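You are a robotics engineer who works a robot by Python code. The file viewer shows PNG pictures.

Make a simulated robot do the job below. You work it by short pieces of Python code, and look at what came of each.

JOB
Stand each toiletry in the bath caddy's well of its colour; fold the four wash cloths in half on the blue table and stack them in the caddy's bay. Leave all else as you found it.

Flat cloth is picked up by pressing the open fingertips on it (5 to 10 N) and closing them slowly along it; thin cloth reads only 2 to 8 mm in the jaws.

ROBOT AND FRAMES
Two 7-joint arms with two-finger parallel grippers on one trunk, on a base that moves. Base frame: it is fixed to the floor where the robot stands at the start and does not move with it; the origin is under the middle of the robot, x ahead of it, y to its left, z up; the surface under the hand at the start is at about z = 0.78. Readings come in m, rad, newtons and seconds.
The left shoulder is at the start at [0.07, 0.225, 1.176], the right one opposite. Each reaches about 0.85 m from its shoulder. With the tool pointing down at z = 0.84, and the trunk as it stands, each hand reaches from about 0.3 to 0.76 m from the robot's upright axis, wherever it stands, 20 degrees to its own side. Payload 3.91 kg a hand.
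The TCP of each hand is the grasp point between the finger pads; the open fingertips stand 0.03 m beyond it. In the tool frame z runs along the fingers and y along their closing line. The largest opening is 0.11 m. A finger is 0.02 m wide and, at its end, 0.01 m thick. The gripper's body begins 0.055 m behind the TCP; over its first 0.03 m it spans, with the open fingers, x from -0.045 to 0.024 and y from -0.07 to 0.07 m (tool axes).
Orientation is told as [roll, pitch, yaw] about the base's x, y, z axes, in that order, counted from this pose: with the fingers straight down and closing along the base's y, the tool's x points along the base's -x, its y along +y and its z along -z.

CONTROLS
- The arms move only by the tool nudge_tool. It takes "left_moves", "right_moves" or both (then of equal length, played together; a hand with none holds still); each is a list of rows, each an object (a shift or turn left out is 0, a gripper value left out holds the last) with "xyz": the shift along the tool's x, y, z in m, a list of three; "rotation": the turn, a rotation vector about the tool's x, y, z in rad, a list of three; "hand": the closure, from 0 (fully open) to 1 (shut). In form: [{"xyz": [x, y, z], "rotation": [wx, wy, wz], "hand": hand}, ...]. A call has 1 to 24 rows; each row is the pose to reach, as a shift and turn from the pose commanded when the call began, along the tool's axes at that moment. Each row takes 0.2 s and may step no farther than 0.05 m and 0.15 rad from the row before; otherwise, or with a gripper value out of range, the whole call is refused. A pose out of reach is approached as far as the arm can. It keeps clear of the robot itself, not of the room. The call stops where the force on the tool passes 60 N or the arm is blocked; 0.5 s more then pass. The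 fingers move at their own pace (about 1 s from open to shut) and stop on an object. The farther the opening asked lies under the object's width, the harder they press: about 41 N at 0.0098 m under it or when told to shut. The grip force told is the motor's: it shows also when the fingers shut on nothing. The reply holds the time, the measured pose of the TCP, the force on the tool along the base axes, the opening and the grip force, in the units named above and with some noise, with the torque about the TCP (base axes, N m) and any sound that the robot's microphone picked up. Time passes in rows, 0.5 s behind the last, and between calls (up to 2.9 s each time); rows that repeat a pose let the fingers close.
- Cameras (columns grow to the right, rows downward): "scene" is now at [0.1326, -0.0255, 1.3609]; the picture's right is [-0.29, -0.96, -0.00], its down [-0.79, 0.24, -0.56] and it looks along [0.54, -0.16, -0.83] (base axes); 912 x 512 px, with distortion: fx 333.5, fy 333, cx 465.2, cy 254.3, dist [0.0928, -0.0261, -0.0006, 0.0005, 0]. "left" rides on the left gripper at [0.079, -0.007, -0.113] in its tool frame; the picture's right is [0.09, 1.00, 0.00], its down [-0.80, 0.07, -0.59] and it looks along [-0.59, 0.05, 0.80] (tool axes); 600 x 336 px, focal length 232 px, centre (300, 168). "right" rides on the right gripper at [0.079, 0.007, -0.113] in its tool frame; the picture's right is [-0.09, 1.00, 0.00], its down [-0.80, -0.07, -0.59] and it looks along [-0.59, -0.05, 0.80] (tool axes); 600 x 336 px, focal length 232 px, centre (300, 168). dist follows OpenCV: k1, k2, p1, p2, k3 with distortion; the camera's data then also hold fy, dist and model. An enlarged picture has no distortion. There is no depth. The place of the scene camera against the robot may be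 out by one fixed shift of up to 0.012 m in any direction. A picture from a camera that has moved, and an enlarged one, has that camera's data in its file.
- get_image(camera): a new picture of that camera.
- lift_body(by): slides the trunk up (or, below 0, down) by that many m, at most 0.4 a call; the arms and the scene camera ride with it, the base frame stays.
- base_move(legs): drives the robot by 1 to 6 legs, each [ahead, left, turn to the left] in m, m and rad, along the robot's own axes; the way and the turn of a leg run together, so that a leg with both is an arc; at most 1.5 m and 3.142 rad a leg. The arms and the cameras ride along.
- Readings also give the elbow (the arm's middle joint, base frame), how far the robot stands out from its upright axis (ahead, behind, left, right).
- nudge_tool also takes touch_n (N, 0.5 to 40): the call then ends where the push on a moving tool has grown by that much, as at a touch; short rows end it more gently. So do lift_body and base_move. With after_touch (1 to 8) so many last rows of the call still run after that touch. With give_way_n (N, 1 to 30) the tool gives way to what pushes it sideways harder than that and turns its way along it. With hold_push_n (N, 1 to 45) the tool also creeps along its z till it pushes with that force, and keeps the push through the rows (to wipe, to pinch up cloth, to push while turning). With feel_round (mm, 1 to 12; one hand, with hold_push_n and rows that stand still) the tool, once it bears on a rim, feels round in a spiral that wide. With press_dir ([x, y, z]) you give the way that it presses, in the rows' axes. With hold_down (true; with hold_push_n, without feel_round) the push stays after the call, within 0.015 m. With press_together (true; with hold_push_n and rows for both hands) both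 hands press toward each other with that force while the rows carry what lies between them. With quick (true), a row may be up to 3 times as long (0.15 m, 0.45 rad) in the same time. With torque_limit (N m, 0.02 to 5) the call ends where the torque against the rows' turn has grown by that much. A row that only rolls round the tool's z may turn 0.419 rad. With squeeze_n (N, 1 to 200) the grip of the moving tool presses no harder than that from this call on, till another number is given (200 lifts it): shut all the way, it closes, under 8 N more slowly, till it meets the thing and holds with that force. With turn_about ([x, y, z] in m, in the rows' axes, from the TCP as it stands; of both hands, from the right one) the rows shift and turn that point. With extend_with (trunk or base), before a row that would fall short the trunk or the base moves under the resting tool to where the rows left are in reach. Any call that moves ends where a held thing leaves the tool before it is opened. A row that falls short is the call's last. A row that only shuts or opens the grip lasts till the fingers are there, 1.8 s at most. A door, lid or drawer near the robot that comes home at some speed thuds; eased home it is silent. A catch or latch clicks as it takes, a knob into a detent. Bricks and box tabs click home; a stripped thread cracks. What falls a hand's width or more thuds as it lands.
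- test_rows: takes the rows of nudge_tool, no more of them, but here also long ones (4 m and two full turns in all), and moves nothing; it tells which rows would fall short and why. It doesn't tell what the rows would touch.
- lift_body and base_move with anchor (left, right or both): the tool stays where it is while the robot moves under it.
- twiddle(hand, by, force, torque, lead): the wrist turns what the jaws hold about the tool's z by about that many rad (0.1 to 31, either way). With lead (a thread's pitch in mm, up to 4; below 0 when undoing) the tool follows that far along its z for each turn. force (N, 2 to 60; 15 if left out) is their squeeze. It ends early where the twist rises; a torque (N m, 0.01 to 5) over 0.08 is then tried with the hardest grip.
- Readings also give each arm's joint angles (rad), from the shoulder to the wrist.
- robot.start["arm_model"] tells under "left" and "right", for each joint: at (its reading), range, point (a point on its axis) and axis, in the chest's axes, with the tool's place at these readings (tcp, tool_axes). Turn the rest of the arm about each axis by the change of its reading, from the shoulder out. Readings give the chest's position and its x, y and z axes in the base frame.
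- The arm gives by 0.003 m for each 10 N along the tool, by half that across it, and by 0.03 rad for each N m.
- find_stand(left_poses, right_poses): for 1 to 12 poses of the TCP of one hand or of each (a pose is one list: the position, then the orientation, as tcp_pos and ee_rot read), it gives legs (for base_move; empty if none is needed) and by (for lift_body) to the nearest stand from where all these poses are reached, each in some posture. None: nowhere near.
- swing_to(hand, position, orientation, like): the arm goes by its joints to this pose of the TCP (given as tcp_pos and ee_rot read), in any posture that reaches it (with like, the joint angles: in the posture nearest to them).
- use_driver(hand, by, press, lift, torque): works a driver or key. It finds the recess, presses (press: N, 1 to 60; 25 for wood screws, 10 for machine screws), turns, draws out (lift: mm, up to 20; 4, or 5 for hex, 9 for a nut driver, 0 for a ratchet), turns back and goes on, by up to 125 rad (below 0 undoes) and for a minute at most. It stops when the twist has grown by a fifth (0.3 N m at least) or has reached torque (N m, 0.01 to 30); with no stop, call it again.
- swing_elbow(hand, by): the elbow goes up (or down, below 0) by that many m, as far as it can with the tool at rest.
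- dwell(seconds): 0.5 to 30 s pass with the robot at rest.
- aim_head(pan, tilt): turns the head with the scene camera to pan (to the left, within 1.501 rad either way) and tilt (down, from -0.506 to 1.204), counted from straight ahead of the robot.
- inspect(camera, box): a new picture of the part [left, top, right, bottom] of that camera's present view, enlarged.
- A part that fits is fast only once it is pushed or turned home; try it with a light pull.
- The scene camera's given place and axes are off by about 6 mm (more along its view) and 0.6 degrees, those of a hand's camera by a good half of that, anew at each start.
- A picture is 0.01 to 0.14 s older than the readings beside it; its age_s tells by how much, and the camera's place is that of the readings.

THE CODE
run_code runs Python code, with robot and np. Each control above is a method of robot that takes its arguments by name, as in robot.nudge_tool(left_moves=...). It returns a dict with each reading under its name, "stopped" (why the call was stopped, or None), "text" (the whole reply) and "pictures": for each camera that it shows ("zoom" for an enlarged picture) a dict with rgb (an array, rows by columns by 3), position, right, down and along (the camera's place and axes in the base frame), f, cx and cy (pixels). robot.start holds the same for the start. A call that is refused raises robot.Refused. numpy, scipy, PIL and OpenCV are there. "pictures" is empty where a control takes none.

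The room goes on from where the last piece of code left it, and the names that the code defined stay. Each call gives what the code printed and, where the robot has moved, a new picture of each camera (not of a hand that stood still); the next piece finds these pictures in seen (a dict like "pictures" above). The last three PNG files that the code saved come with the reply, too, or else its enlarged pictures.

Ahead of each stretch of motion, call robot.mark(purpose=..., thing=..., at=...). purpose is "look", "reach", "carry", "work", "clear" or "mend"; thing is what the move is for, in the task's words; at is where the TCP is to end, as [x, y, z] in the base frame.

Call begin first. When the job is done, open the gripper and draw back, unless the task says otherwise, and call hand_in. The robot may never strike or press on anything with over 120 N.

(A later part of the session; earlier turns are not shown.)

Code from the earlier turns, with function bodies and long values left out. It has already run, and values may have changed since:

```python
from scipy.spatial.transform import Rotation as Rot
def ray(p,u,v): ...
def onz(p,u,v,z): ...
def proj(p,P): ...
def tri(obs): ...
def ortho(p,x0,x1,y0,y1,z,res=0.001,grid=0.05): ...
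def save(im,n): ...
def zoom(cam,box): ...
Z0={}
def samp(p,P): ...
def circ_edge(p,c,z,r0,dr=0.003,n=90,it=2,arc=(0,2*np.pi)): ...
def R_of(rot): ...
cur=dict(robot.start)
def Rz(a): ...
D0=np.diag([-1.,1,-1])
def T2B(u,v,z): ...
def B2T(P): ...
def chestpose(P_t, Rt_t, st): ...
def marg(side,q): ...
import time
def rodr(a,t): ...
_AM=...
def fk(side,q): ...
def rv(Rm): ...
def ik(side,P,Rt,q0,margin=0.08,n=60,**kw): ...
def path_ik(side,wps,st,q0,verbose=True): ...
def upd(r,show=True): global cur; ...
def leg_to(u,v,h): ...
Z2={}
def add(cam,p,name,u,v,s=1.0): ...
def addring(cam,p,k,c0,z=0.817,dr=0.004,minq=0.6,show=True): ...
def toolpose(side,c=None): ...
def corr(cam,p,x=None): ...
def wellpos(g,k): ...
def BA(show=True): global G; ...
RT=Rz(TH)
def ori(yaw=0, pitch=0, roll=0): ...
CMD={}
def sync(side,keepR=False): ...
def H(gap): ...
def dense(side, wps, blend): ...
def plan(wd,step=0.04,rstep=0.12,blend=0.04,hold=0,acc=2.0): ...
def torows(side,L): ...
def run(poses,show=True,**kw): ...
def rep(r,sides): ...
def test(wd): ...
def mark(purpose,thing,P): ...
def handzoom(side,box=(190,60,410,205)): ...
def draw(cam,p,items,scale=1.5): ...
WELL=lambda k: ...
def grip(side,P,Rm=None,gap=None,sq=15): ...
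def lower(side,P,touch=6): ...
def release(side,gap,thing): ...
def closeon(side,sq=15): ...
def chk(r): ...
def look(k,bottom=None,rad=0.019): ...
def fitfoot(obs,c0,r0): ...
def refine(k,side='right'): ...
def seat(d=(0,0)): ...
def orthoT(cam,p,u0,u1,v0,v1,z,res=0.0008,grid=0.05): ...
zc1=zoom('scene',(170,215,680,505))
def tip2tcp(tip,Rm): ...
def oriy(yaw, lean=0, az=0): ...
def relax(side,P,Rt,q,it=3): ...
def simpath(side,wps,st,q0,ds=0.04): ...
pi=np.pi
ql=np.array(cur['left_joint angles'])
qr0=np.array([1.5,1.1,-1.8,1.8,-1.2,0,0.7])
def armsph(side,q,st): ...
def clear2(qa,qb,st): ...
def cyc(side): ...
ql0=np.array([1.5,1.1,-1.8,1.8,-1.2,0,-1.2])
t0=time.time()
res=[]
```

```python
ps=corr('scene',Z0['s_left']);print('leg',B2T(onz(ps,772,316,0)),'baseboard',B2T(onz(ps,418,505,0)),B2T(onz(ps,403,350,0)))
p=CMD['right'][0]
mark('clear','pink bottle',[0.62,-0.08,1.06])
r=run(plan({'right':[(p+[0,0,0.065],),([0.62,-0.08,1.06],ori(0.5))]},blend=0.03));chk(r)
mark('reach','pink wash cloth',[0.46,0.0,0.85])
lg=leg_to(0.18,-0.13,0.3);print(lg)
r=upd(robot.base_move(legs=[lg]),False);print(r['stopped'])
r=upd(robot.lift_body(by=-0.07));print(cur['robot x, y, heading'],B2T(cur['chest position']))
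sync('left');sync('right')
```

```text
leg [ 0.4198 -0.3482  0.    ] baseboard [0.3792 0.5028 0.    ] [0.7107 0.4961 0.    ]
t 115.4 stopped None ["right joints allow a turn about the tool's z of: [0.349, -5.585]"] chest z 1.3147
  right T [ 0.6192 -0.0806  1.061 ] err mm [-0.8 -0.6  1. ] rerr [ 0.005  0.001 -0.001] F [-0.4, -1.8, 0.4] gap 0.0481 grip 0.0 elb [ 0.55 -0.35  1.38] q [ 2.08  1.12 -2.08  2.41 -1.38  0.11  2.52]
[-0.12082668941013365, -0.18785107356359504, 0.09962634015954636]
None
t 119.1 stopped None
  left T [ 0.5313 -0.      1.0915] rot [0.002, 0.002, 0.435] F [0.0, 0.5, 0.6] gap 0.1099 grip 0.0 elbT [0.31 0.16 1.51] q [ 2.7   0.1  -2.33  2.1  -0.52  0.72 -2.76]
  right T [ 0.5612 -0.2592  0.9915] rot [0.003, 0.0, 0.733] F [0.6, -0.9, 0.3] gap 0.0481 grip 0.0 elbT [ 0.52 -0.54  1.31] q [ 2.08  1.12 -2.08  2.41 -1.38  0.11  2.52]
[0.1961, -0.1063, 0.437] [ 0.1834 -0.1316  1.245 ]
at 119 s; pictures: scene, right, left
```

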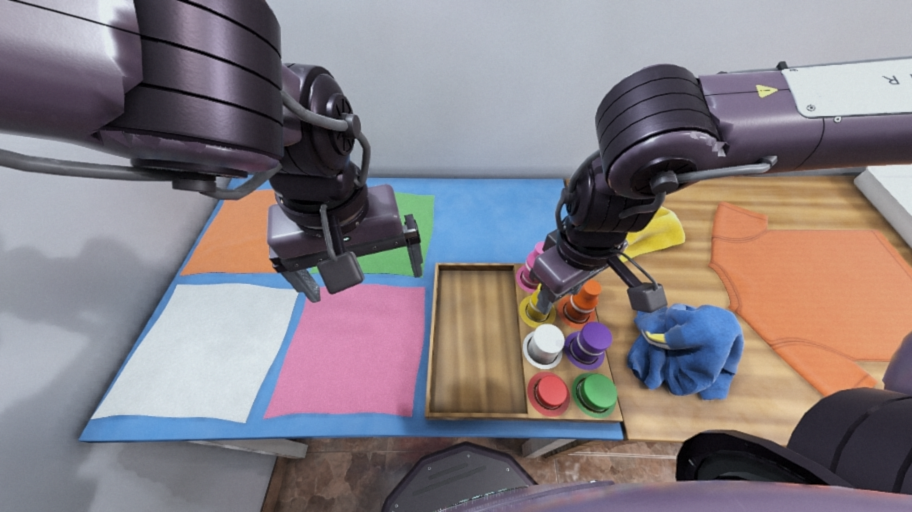

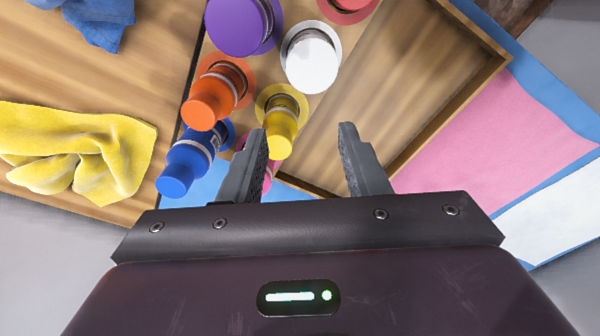

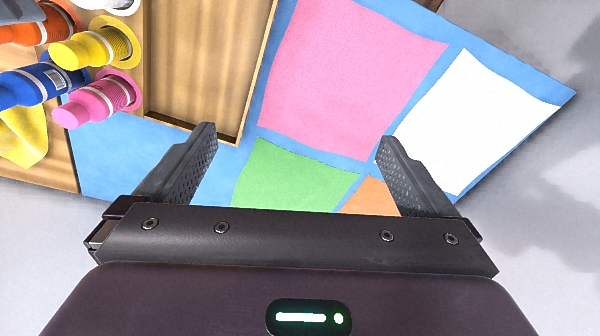

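```python
Y=pi/2;V0=oriy(Y)
def tp(u,v,z,Rm=None,h=None):
    Rm=V0 if Rm is None else Rm
    return (tip2tcp((u,v,z),Rm),Rm,h)
app={'left':[tp(0.50,0.10,1.0,oriy(1.15),H(0.07)),tp(0.458,0.195,0.87,V0,H(0.046)),tp(0.458,0.195,0.80)],
     'right':[tp(0.55,-0.15,0.96,oriy(1.0)),tp(0.458,-0.003,0.87,V0,H(0.046)),tp(0.458,-0.003,0.80)]}
def rest(side):
    v=0.195 if side=='left' else -0.003;ub=0.476 if side=='left' else 0.674
    L=[tp(0.458,v,0.778),tp(0.555,v,0.88),tp(0.66,v,0.79,oriy(Y,-0.3)),tp(0.58,v,0.778),tp(0.575,v,0.90)]
    c=np.array([0.575,0.02]);d=(0.099 if side=='left' else -0.099)*np.array([-np.sin(pi/4),np.cos(pi/4)])
    L+=[tp(*(c+d),0.92,oriy(Y+pi/4)),tp(ub,-0.09,0.92,oriy(pi,0.1,-pi/2)),tp(ub,-0.185,0.79,oriy(pi,0.4,-pi/2))]
    return L
test({s:app[s]+rest(s) for s in app})
save(orthoT('scene',zoom('scene',(70,170,660,450)),0.37,1.05,-0.4,0.57,0.779,res=0.001),'a.png')
```

```text
every row is in reach
at 119 s; pictures: scene, a.png
```

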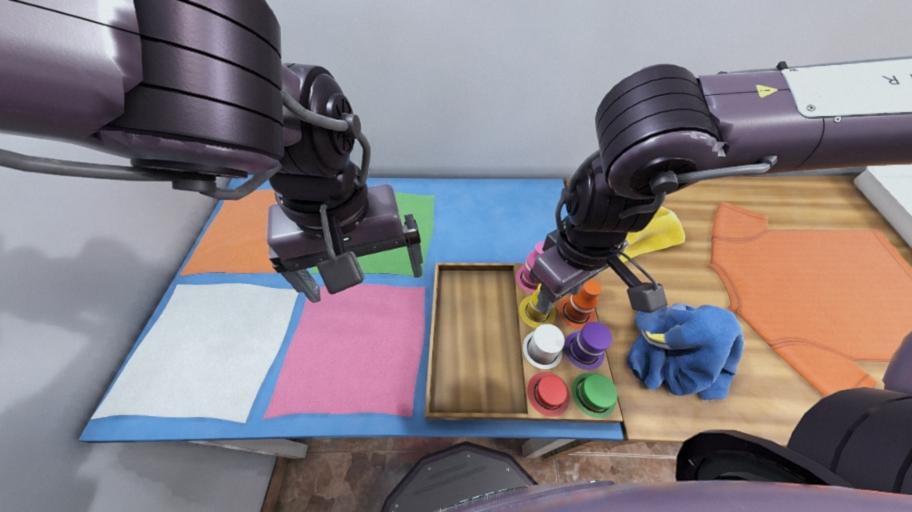

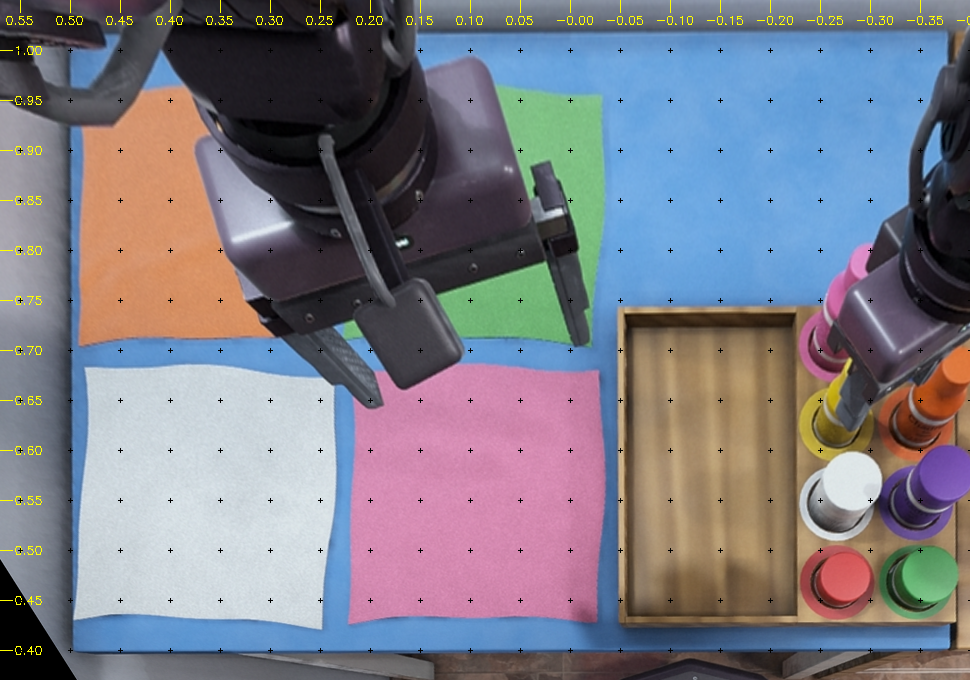

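```python
mark('reach','pink wash cloth',[0.458,0.096,0.81])
r=run(plan(app,step=0.04,blend=0.04));chk(r)
def views(name='a.png',box=(130,10,470,200)):
    ims=[zoom(s,box)['rgb'] for s in ('left','right')]
    save(np.hstack(ims),name)
views()
```

```text
t 123.5 stopped None ["left joints allow a turn about the tool's z of: [0.698, -5.411]", "right joints allow a turn about the tool's z of: [1.047, -2.269]"] chest z 1.2445
  left T [0.4578 0.1963 0.8303] err mm [-0.2  1.3  0.3] rerr [-0.002 -0.003 -0.003] F [-0.4, 0.7, 0.2] gap 0.0466 grip 0.0 elb [0.3  0.38 1.24] q [ 1.63  0.94 -2.2   2.06 -1.02 -0.24 -2.4 ]
  right T [ 0.4587 -0.0035  0.83  ] err mm [ 0.7 -0.5 -0. ] rerr [0.003 0.002 0.002] F [-0.8, 0.5, 1.0] gap 0.0451 grip 0.0 elb [ 0.59 -0.21  1.24] q [ 1.6  -0.04 -2.12  1.84 -1.02 -0.11  2.13]
at 124 s; pictures: scene, right, left, a.png
```

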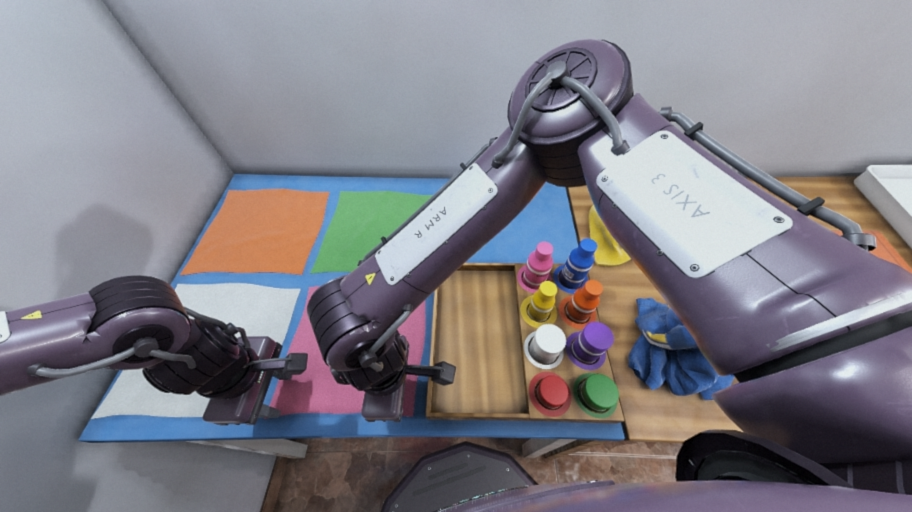

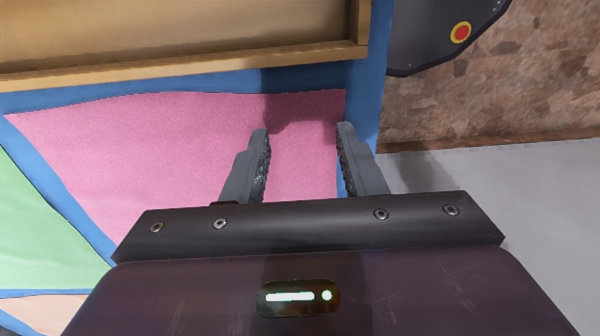

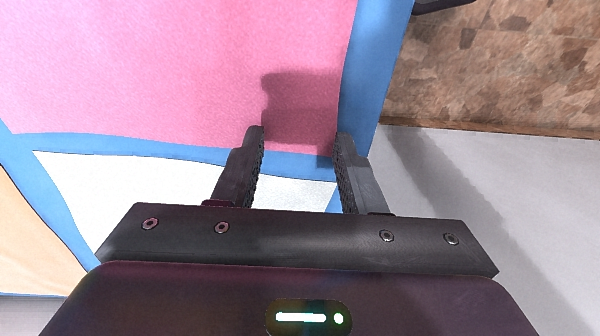

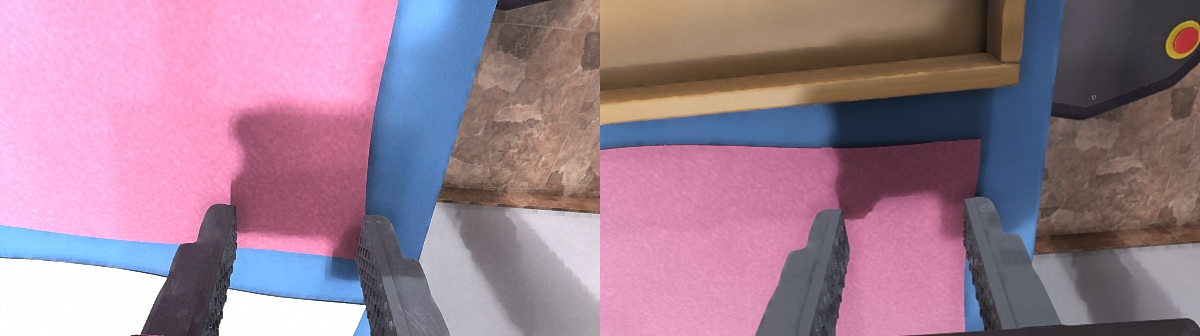

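```python
def down(wd,z=0.783):
    r=run(plan({s:[tp(u,v,z,Rm)] for s,(u,v,Rm) in wd.items()},step=0.012,acc=1),show=False);chk(r);return r
def pinch(sides,n=8,pre=3,push=7,sq=25,shift=None):
    poses={}
    for s in sides:
        c=CMD[s];L=[(c[0],c[1],c[2])]*pre
        for i in range(1,n+1):
            f=i/n;L.append((c[0]+(0 if shift is None else np.array(shift)*f),c[1],c[2]+(1-c[2])*f))
        poses[s]=L+[L[-1]]
    r=run(poses,hold_push_n=push,squeeze_n=sq)
    for s in sides: sync(s,True)
    return r
mark('work','pink wash cloth',[0.458,0.096,0.808])
down({'left':(0.458,0.194,V0),'right':(0.458,-0.003,V0)})
r=pinch(('left','right'))
views()
```

```text
t 131.4 stopped None ["left joints allow a turn about the tool's z of: [0.698, -5.585]", "right joints allow a turn about the tool's z of: [1.047, -2.094]"] chest z 1.2445
  left T [0.4567 0.1944 0.8114] err mm [-1.3  0.4 -1.6] rerr [-0.002  0.002 -0.001] F [-1.5, -0.1, 7.3] gap 0.0022 grip 25.2 elb [0.3  0.38 1.23] q [ 1.57  0.91 -2.21  2.01 -0.98 -0.25 -2.42]
  right T [ 0.4566 -0.003   0.8115] err mm [-1.4  0.  -1.5] rerr [0.005 0.    0.002] F [-2.0, -0.5, 4.1] gap 0.0022 grip 25.0 elb [ 0.59 -0.21  1.23] q [ 1.56 -0.06 -2.15  1.8  -1.   -0.14  2.11]
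at 131 s; pictures: scene, right, left, a.png
```

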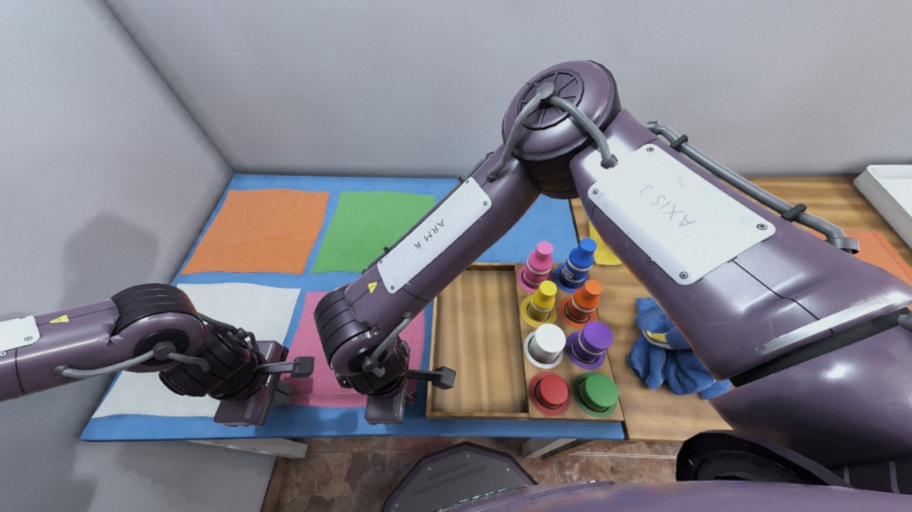

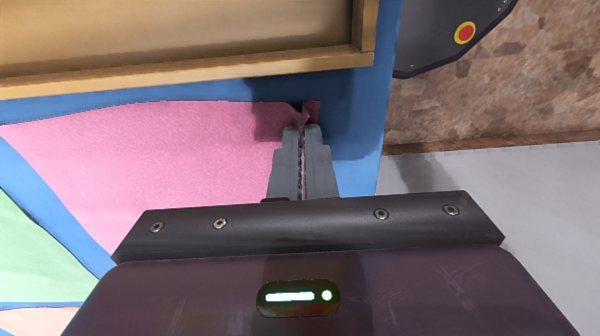

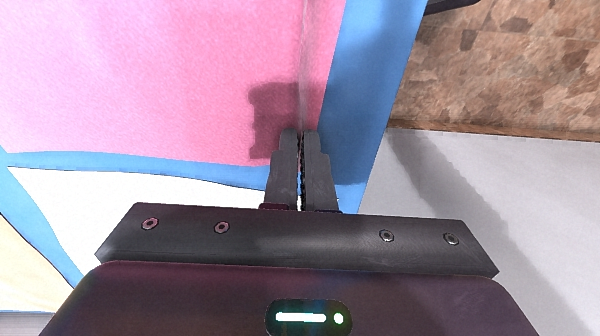

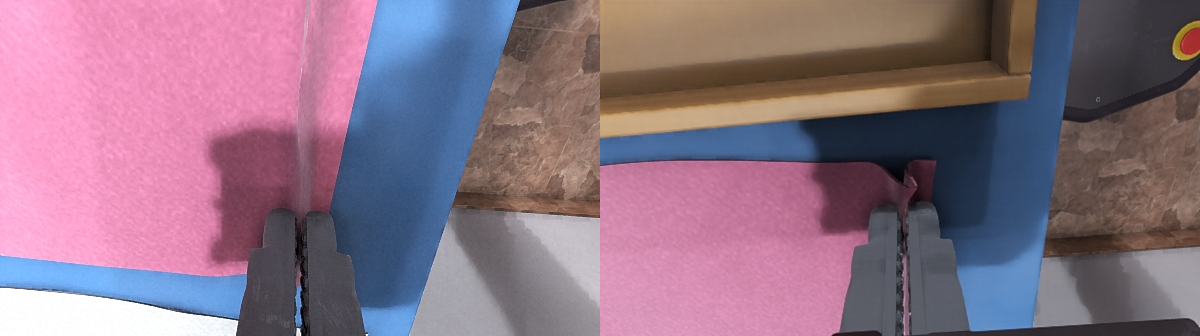

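```python
ZC=0.7812
def arc(v,u0,u1,lean=-0.3,zend=0.792,n=7,k=0.92):
    uc=(u0+u1)/2;R=(u1-u0)/2;L=[]
    for i in range(1,n+1):
        a=pi*i/n;L.append(tp(uc-R*np.cos(a),v,ZC+k*R*np.sin(a)+(zend-ZC)*(i/n)**3,oriy(Y,lean*i/n)))
    return L
print(B2T(onz(corr('left',seen['left']),8,153,0.781)),B2T(onz(corr('scene',seen['scene']),306,292,0.781)))
mark('work','pink wash cloth',[0.612,0.096,0.82])
r=run(plan({'left':arc(0.194,0.457,0.603),'right':arc(-0.003,0.457,0.603)},step=0.02,blend=0.02));chk(r)
views()
save(zoom('scene',(200,230,480,430))['rgb'],'b.png')
```

```text
[0.6594 0.221  0.781 ] [0.6631 0.2214 0.781 ]
t 134.4 stopped None ["left joints allow a turn about the tool's z of: [0.524, -5.76]", "right joints allow a turn about the tool's z of: [1.745, -4.887]"] chest z 1.2464
  left T [0.6135 0.1941 0.8196] err mm [ 1.6  0.1 -1.1] rerr [ 0.005 -0.003  0.002] F [1.6, 1.0, 3.4] gap 0.0022 grip 25.0 elb [0.44 0.25 1.22] q [ 1.51  0.28 -2.15  1.06 -1.27  0.37 -2.64]
  right T [ 0.6131 -0.0029  0.8196] err mm [ 1.2  0.1 -1.1] rerr [ 0.002 -0.003 -0.001] F [-1.4, -1.6, 1.6] gap 0.0022 grip 25.3 elb [ 0.6  -0.24  1.23] q [ 1.55  0.06 -2.18  1.24 -0.99  0.46  1.54]
at 134 s; pictures: scene, right, left, a.png, b.png
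```

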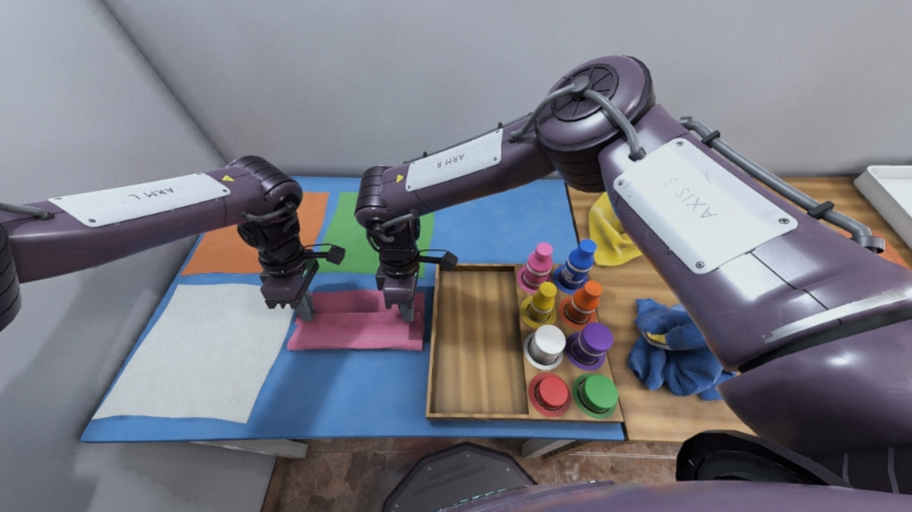

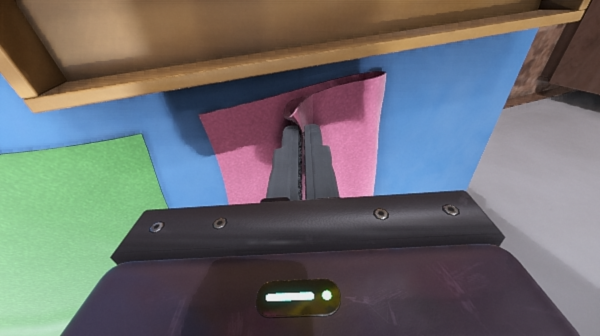

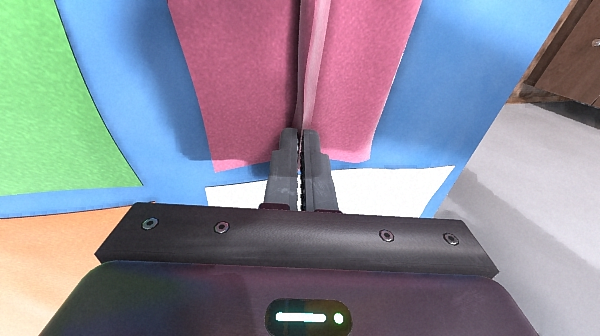

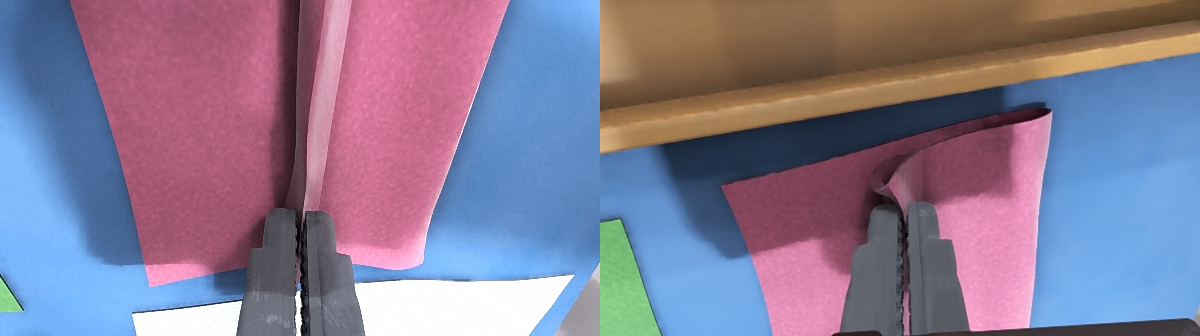

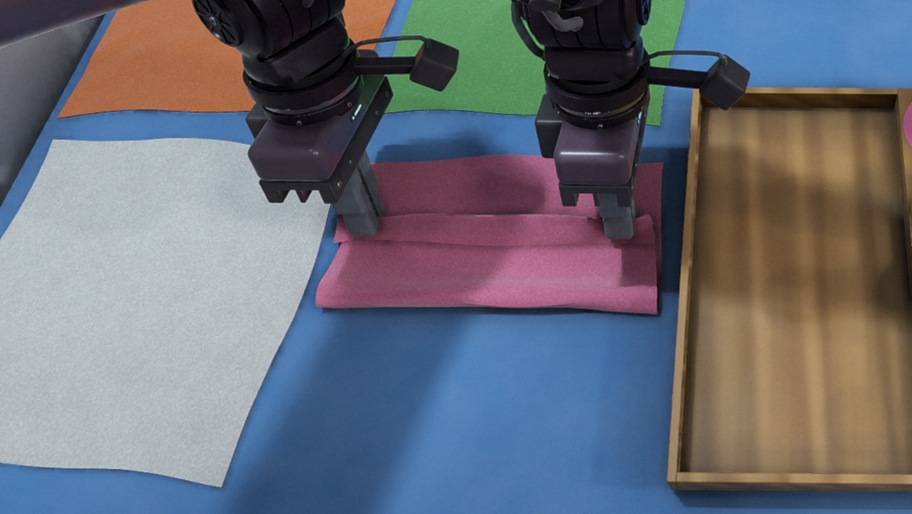

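```python
mark('clear','pink wash cloth',[0.59,0.096,0.86])
wd={s:[tp(0.603,v,0.793,oriy(Y,-0.3),H(0.03)),tp(0.60,v,0.80,oriy(Y,-0.25),H(0.06)),tp(0.585,v,0.835,oriy(Y,-0.1),H(0.06))] for s,v in (('left',0.194),('right',-0.003))}
poses={}
for s,L in wd.items():
    c=CMD[s];poses[s]=[(c[0],c[1],H(0.015)),L[0],(L[0][0],L[0][1],H(0.045)),L[1]]
    a,b=L[1],L[2]
    for f in (0.3,0.7,1.0): poses[s].append((a[0]+(b[0]-a[0])*f,oriy(Y,-0.25+0.15*f),H(0.06)))
r=run(poses);chk(r)
views()
save(zoom('scene',(200,230,480,430))['rgb'],'b.png')
```

```text
t 137.6 stopped None ["left joints allow a turn about the tool's z of: [0.698, -5.585]", "right joints allow a turn about the tool's z of: [1.396, -5.061]"] chest z 1.2448
  left T [0.5883 0.1942 0.862 ] err mm [ 0.3  0.2 -2.9] rerr [ 0.002 -0.001  0.002] F [0.7, 0.5, 0.2] gap 0.0599 grip 0.1 elb [0.39 0.32 1.25] q [ 1.64  0.58 -2.07  1.55 -1.19  0.12 -2.47]
  right T [ 0.5891 -0.0031  0.8625] err mm [ 1.1 -0.1 -2.4] rerr [-0.    -0.002 -0.001] F [-0.2, -1.1, 0.0] gap 0.0603 grip 0.0 elb [ 0.6  -0.26  1.27] q [ 1.69  0.11 -2.12  1.57 -1.01  0.21  1.76]
at 138 s; pictures: scene, right, left, a.png, b.png
```

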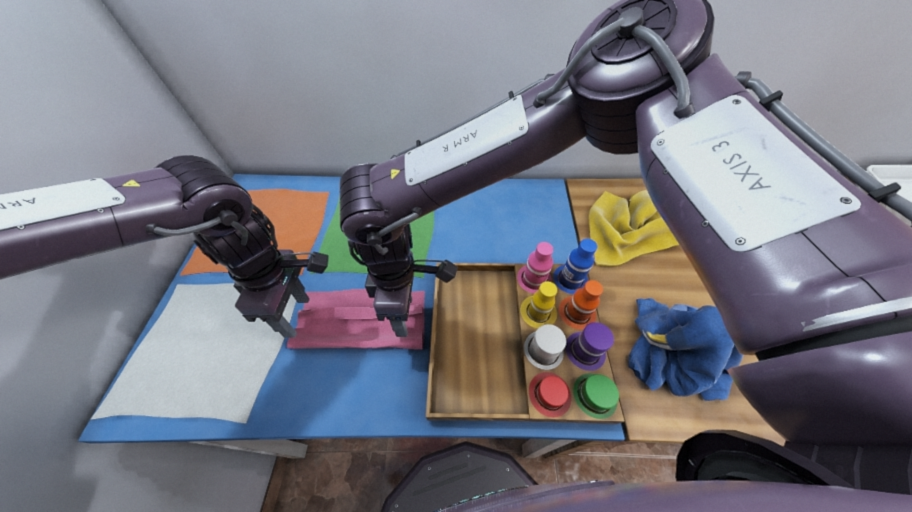

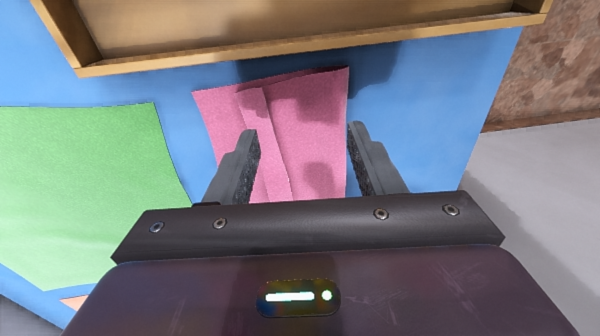

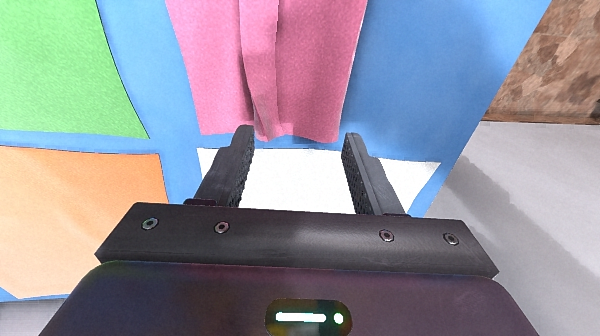

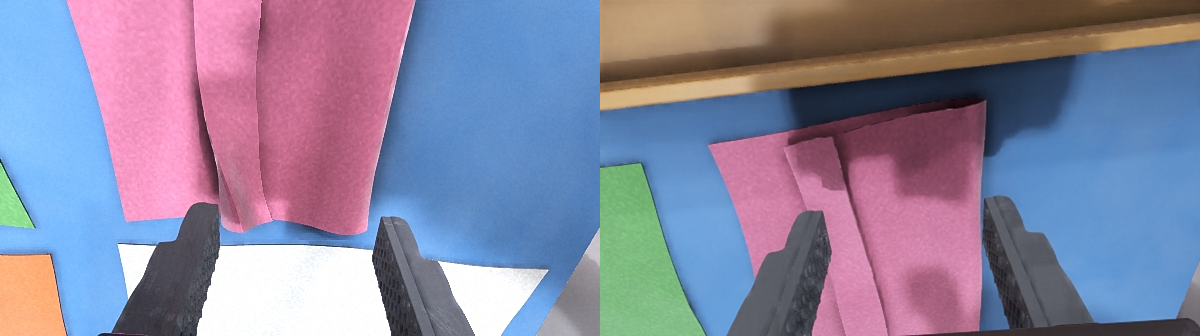

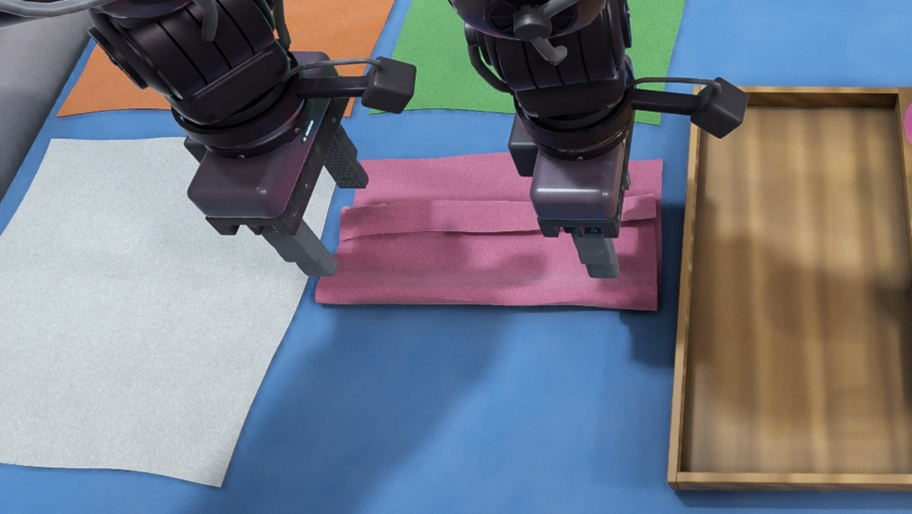

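```python
def snapT(u0,u1,v0,v1,z=0.785,res=0.0005,name='a.png',cams=('scene','left','right')):
    ims=[]
    for cam in cams:
        p=robot.get_image(camera=cam)['pictures'][cam]
        c=np.array([[u,v,z] for u in np.linspace(u0,u1,5) for v in np.linspace(v0,v1,5)])@RT.T
        q=corr(cam,p);ok=((c-q['position'])@q['along'])>0.03
        uv=proj(q,c[ok]);Hh,Ww=p['rgb'].shape[:2]
        box=[max(0,uv[:,0].min()-3),max(0,uv[:,1].min()-3),min(Ww,uv[:,0].max()+3),min(Hh if cam=='scene' else 215,uv[:,1].max()+3)]
        try: zz=zoom(cam,box)
        except Exception as e: zz=p
        ims.append(orthoT(cam,zz,u0,u1,v0,v1,z,res))
    im=np.vstack(ims) if ims[0].shape[1]>ims[0].shape[0] else np.hstack(ims)
    save(im,name);return im
_=snapT(0.50,0.69,-0.07,0.26,res=0.0004)
```

```text
at 138 s; pictures: a.png
```

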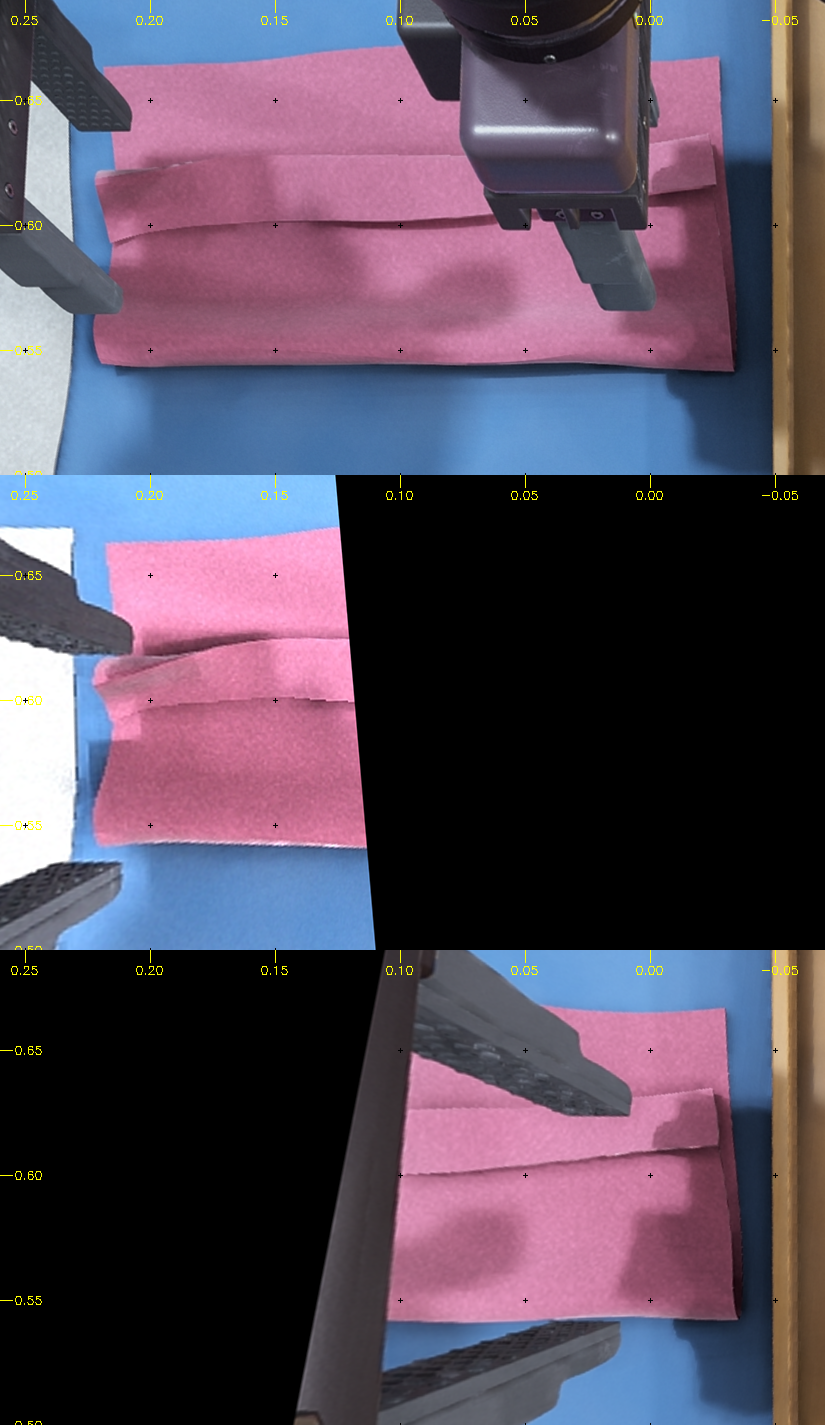

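```python
def nearpad(u,v,z,lean,gap):
    Rm=oriy(Y,lean);d=Rm[:,1]*(1 if Rm[0,1]>0 else -1)   # closing axis pointing away from the robot
    return (np.array([u,v,z])+d*gap/2-0.03*Rm[:,2],Rm,H(gap))
mark('mend','pink wash cloth',[0.68,0.09,0.83])
for s in ('left','right'): sync(s,True)
FE={'left':(0.183,0.598),'right':(-0.007,0.608)}
r=run(plan({s:[nearpad(f-0.016,v,0.805,0.2,0.06),nearpad(f-0.012,v,0.7845,0.2,0.06)] for s,(v,f) in FE.items()},step=0.015,blend=0.01,acc=1.5));chk(r)
views('b.png')
r=run(plan({s:[nearpad(f+0.003,v,0.7845,0.2,0.06),nearpad(f+0.012,v,0.791,0.2,0.06),nearpad(f+0.025,v,0.797,0.2,0.06),nearpad(f+0.05,v,0.797,0.2,0.06),nearpad(f+0.06,v,0.805,0.2,0.06)] for s,(v,f) in FE.items()},step=0.006,blend=0.005,acc=1));chk(r)
views()
save(zoom('scene',(200,230,480,430))['rgb'],'c.png')
```

```text
t 139.3 stopped None ["left joints allow a turn about the tool's z of: [0.698, -5.934]", "right joints allow a turn about the tool's z of: [1.396, -5.061]"] chest z 1.2446
  left T [0.6095 0.183  0.8196] err mm [ 0.1 -0.  -0.3] rerr [-0.003 -0.002 -0.   ] F [0.2, -0.2, 1.3] gap 0.0599 grip 0.1 elb [0.37 0.34 1.23] q [ 1.56  0.66 -2.12  1.67 -0.86 -0.19 -2.46]
  right T [ 0.6192 -0.0069  0.8198] err mm [-0.3  0.1 -0.1] rerr [-0.004  0.004 -0.001] F [0.5, 0.5, 3.0] gap 0.0603 grip 0.0 elb [ 0.6  -0.24  1.25] q [ 1.61  0.05 -2.19  1.56 -1.   -0.14  1.8 ]
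t 142.6 stopped None ["left joints allow a turn about the tool's z of: [0.698, -6.109]", "right joints allow a turn about the tool's z of: [1.745, -4.887]"] chest z 1.2419
  left T [0.6815 0.1833 0.8405] err mm [0.1 0.3 0.1] rerr [-0.002 -0.002 -0.   ] F [-0.2, 0.6, -0.2] gap 0.0599 grip 0.1 elb [0.4  0.31 1.23] q [ 1.58  0.51 -2.07  1.41 -0.92 -0.04 -2.51]
  right T [ 0.6919 -0.0073  0.8405] err mm [ 0.5 -0.3  0.1] rerr [-0.004  0.004 -0.001] F [-1.7, -0.4, 0.3] gap 0.0603 grip 0.0 elb [ 0.6  -0.25  1.25] q [ 1.62  0.1  -2.14  1.38 -1.03 -0.04  1.6 ]
at 143 s; pictures: scene, right, left, b.png, a.png, c.png
```

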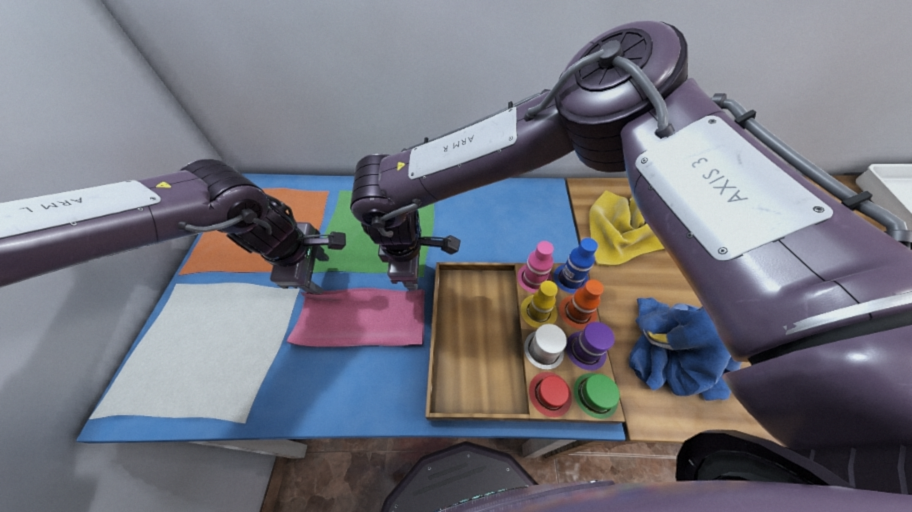

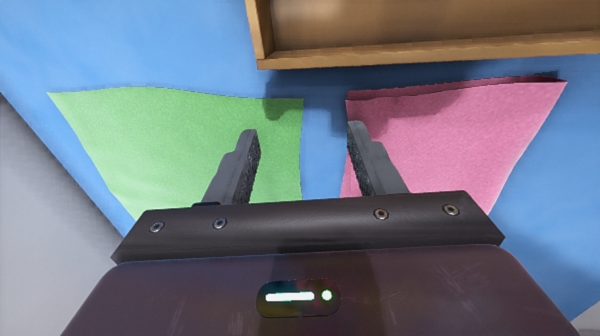

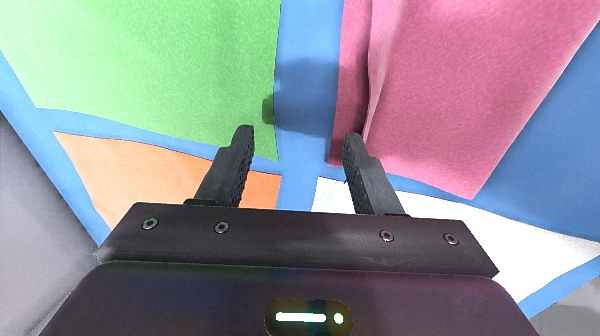

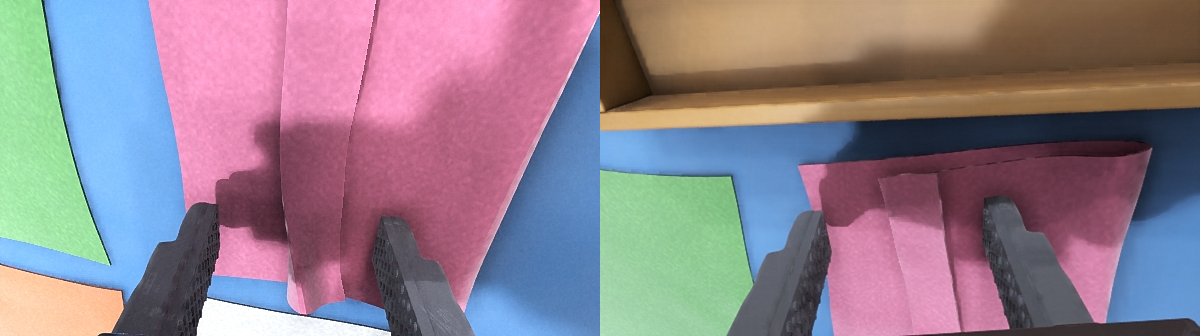

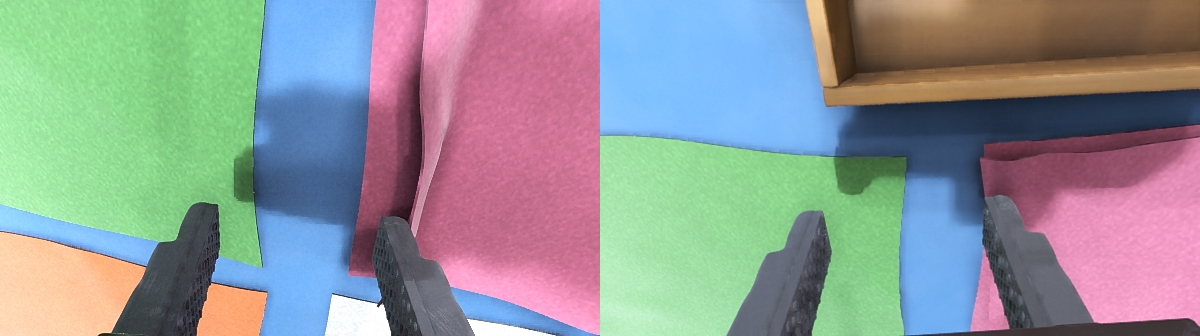

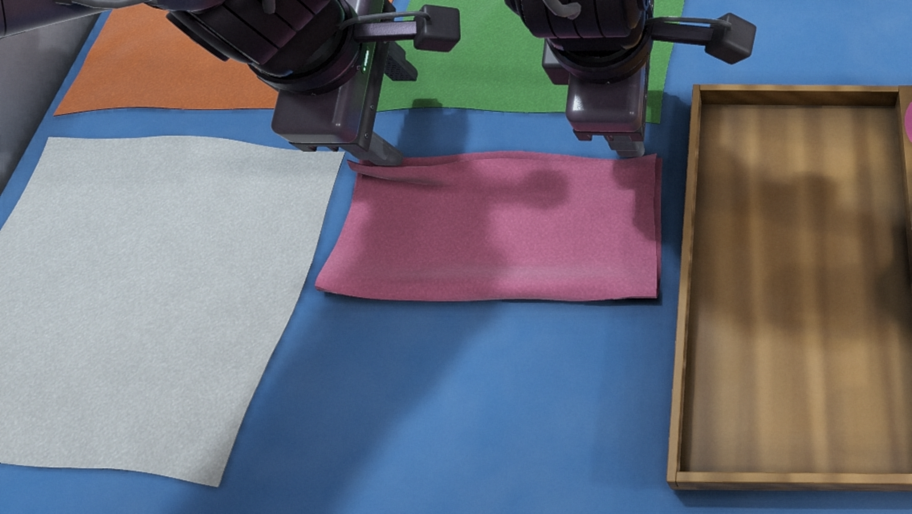

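```python
mark('reach','folded pink wash cloth',[0.56,0.095,0.81])
wd={}
for s,v in (('left',0.192),('right',-0.005)):
    c=CMD[s];wd[s]=[(c[0]+[0.018,0,0.012],),tp(0.69,v,0.845,oriy(Y,0.1)),tp(0.575,v,0.845,V0,H(0.036)),tp(0.562,v,0.812)]
r=run(plan(wd,step=0.03,blend=0.025));chk(r)
_=snapT(0.50,0.69,-0.07,0.26,res=0.0004)
```

```text
t 145.4 stopped None ["left joints allow a turn about the tool's z of: [0.698, -5.585]", "right joints allow a turn about the tool's z of: [1.396, -5.061]"] chest z 1.2458
  left T [0.5628 0.1926 0.8418] err mm [ 0.8  0.6 -0.2] rerr [-0.    -0.003 -0.   ] F [0.4, 0.9, 0.5] gap 0.0359 grip 0.1 elb [0.36 0.35 1.25] q [ 1.61  0.7  -2.1   1.72 -1.07 -0.04 -2.43]
  right T [ 0.5627 -0.005   0.8431] err mm [0.7 0.  1.1] rerr [-0.    -0.003 -0.003] F [0.2, 0.5, 1.5] gap 0.0359 grip 0.0 elb [ 0.6  -0.26  1.24] q [ 1.59  0.12 -2.05  1.65 -1.09 -0.03  1.82]
at 145 s; pictures: scene, right, left, a.png
```

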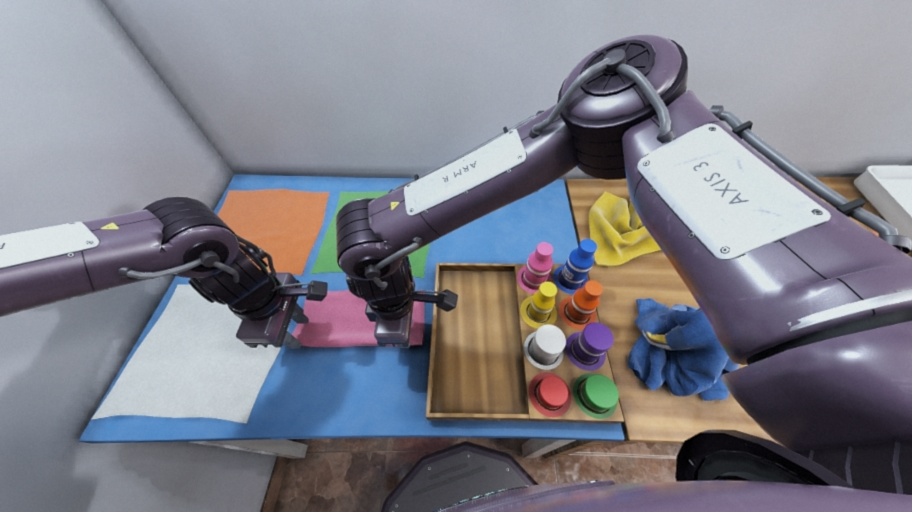

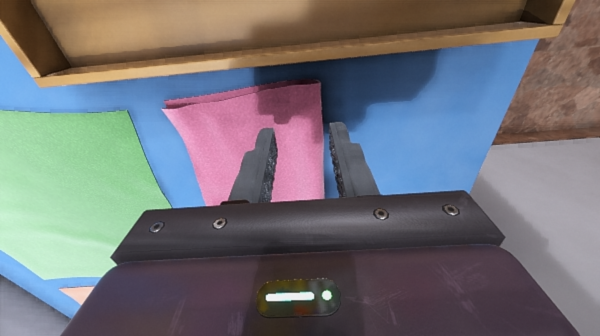

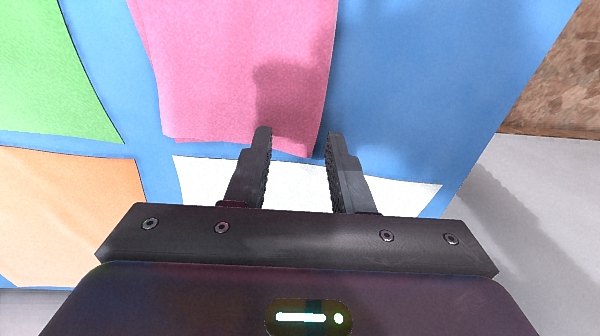

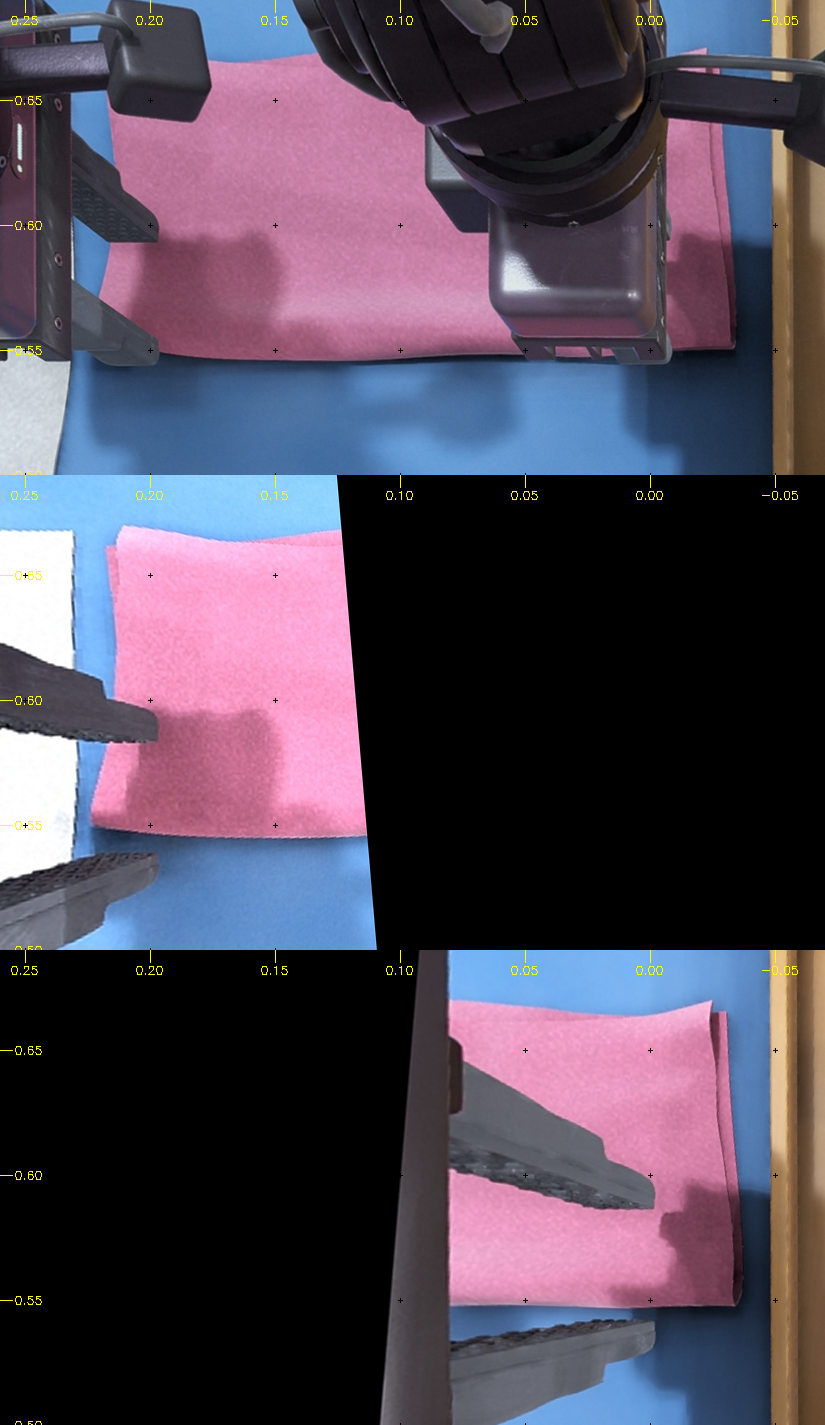

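```python
mark('reach','folded pink wash cloth',[0.577,0.095,0.811])
down({'left':(0.561,0.192,V0),'right':(0.561,-0.005,V0)},z=0.786)
r=pinch(('left','right'),shift=(0.016,0,0))
views()
```

```text
t 149.7 stopped None ["left joints allow a turn about the tool's z of: [0.698, -5.76]", "right joints allow a turn about the tool's z of: [1.571, -5.061]"] chest z 1.2458
  left T [0.5767 0.1908 0.8124] err mm [-0.3 -1.2 -3.6] rerr [-0.007  0.003 -0.003] F [-3.4, -2.1, 5.5] gap 0.0081 grip 23.5 elb [0.38 0.33 1.23] q [ 1.54  0.62 -2.1   1.59 -1.02 -0.03 -2.48]
  right T [ 0.5758 -0.0046  0.8121] err mm [-1.2  0.4 -3.9] rerr [-0.002  0.005 -0.   ] F [-5.0, -1.6, 7.8] gap 0.0022 grip 24.9 elb [ 0.6  -0.25  1.22] q [ 1.52  0.1  -2.09  1.53 -1.04 -0.03  1.74]
at 150 s; pictures: scene, right, left, a.png
```

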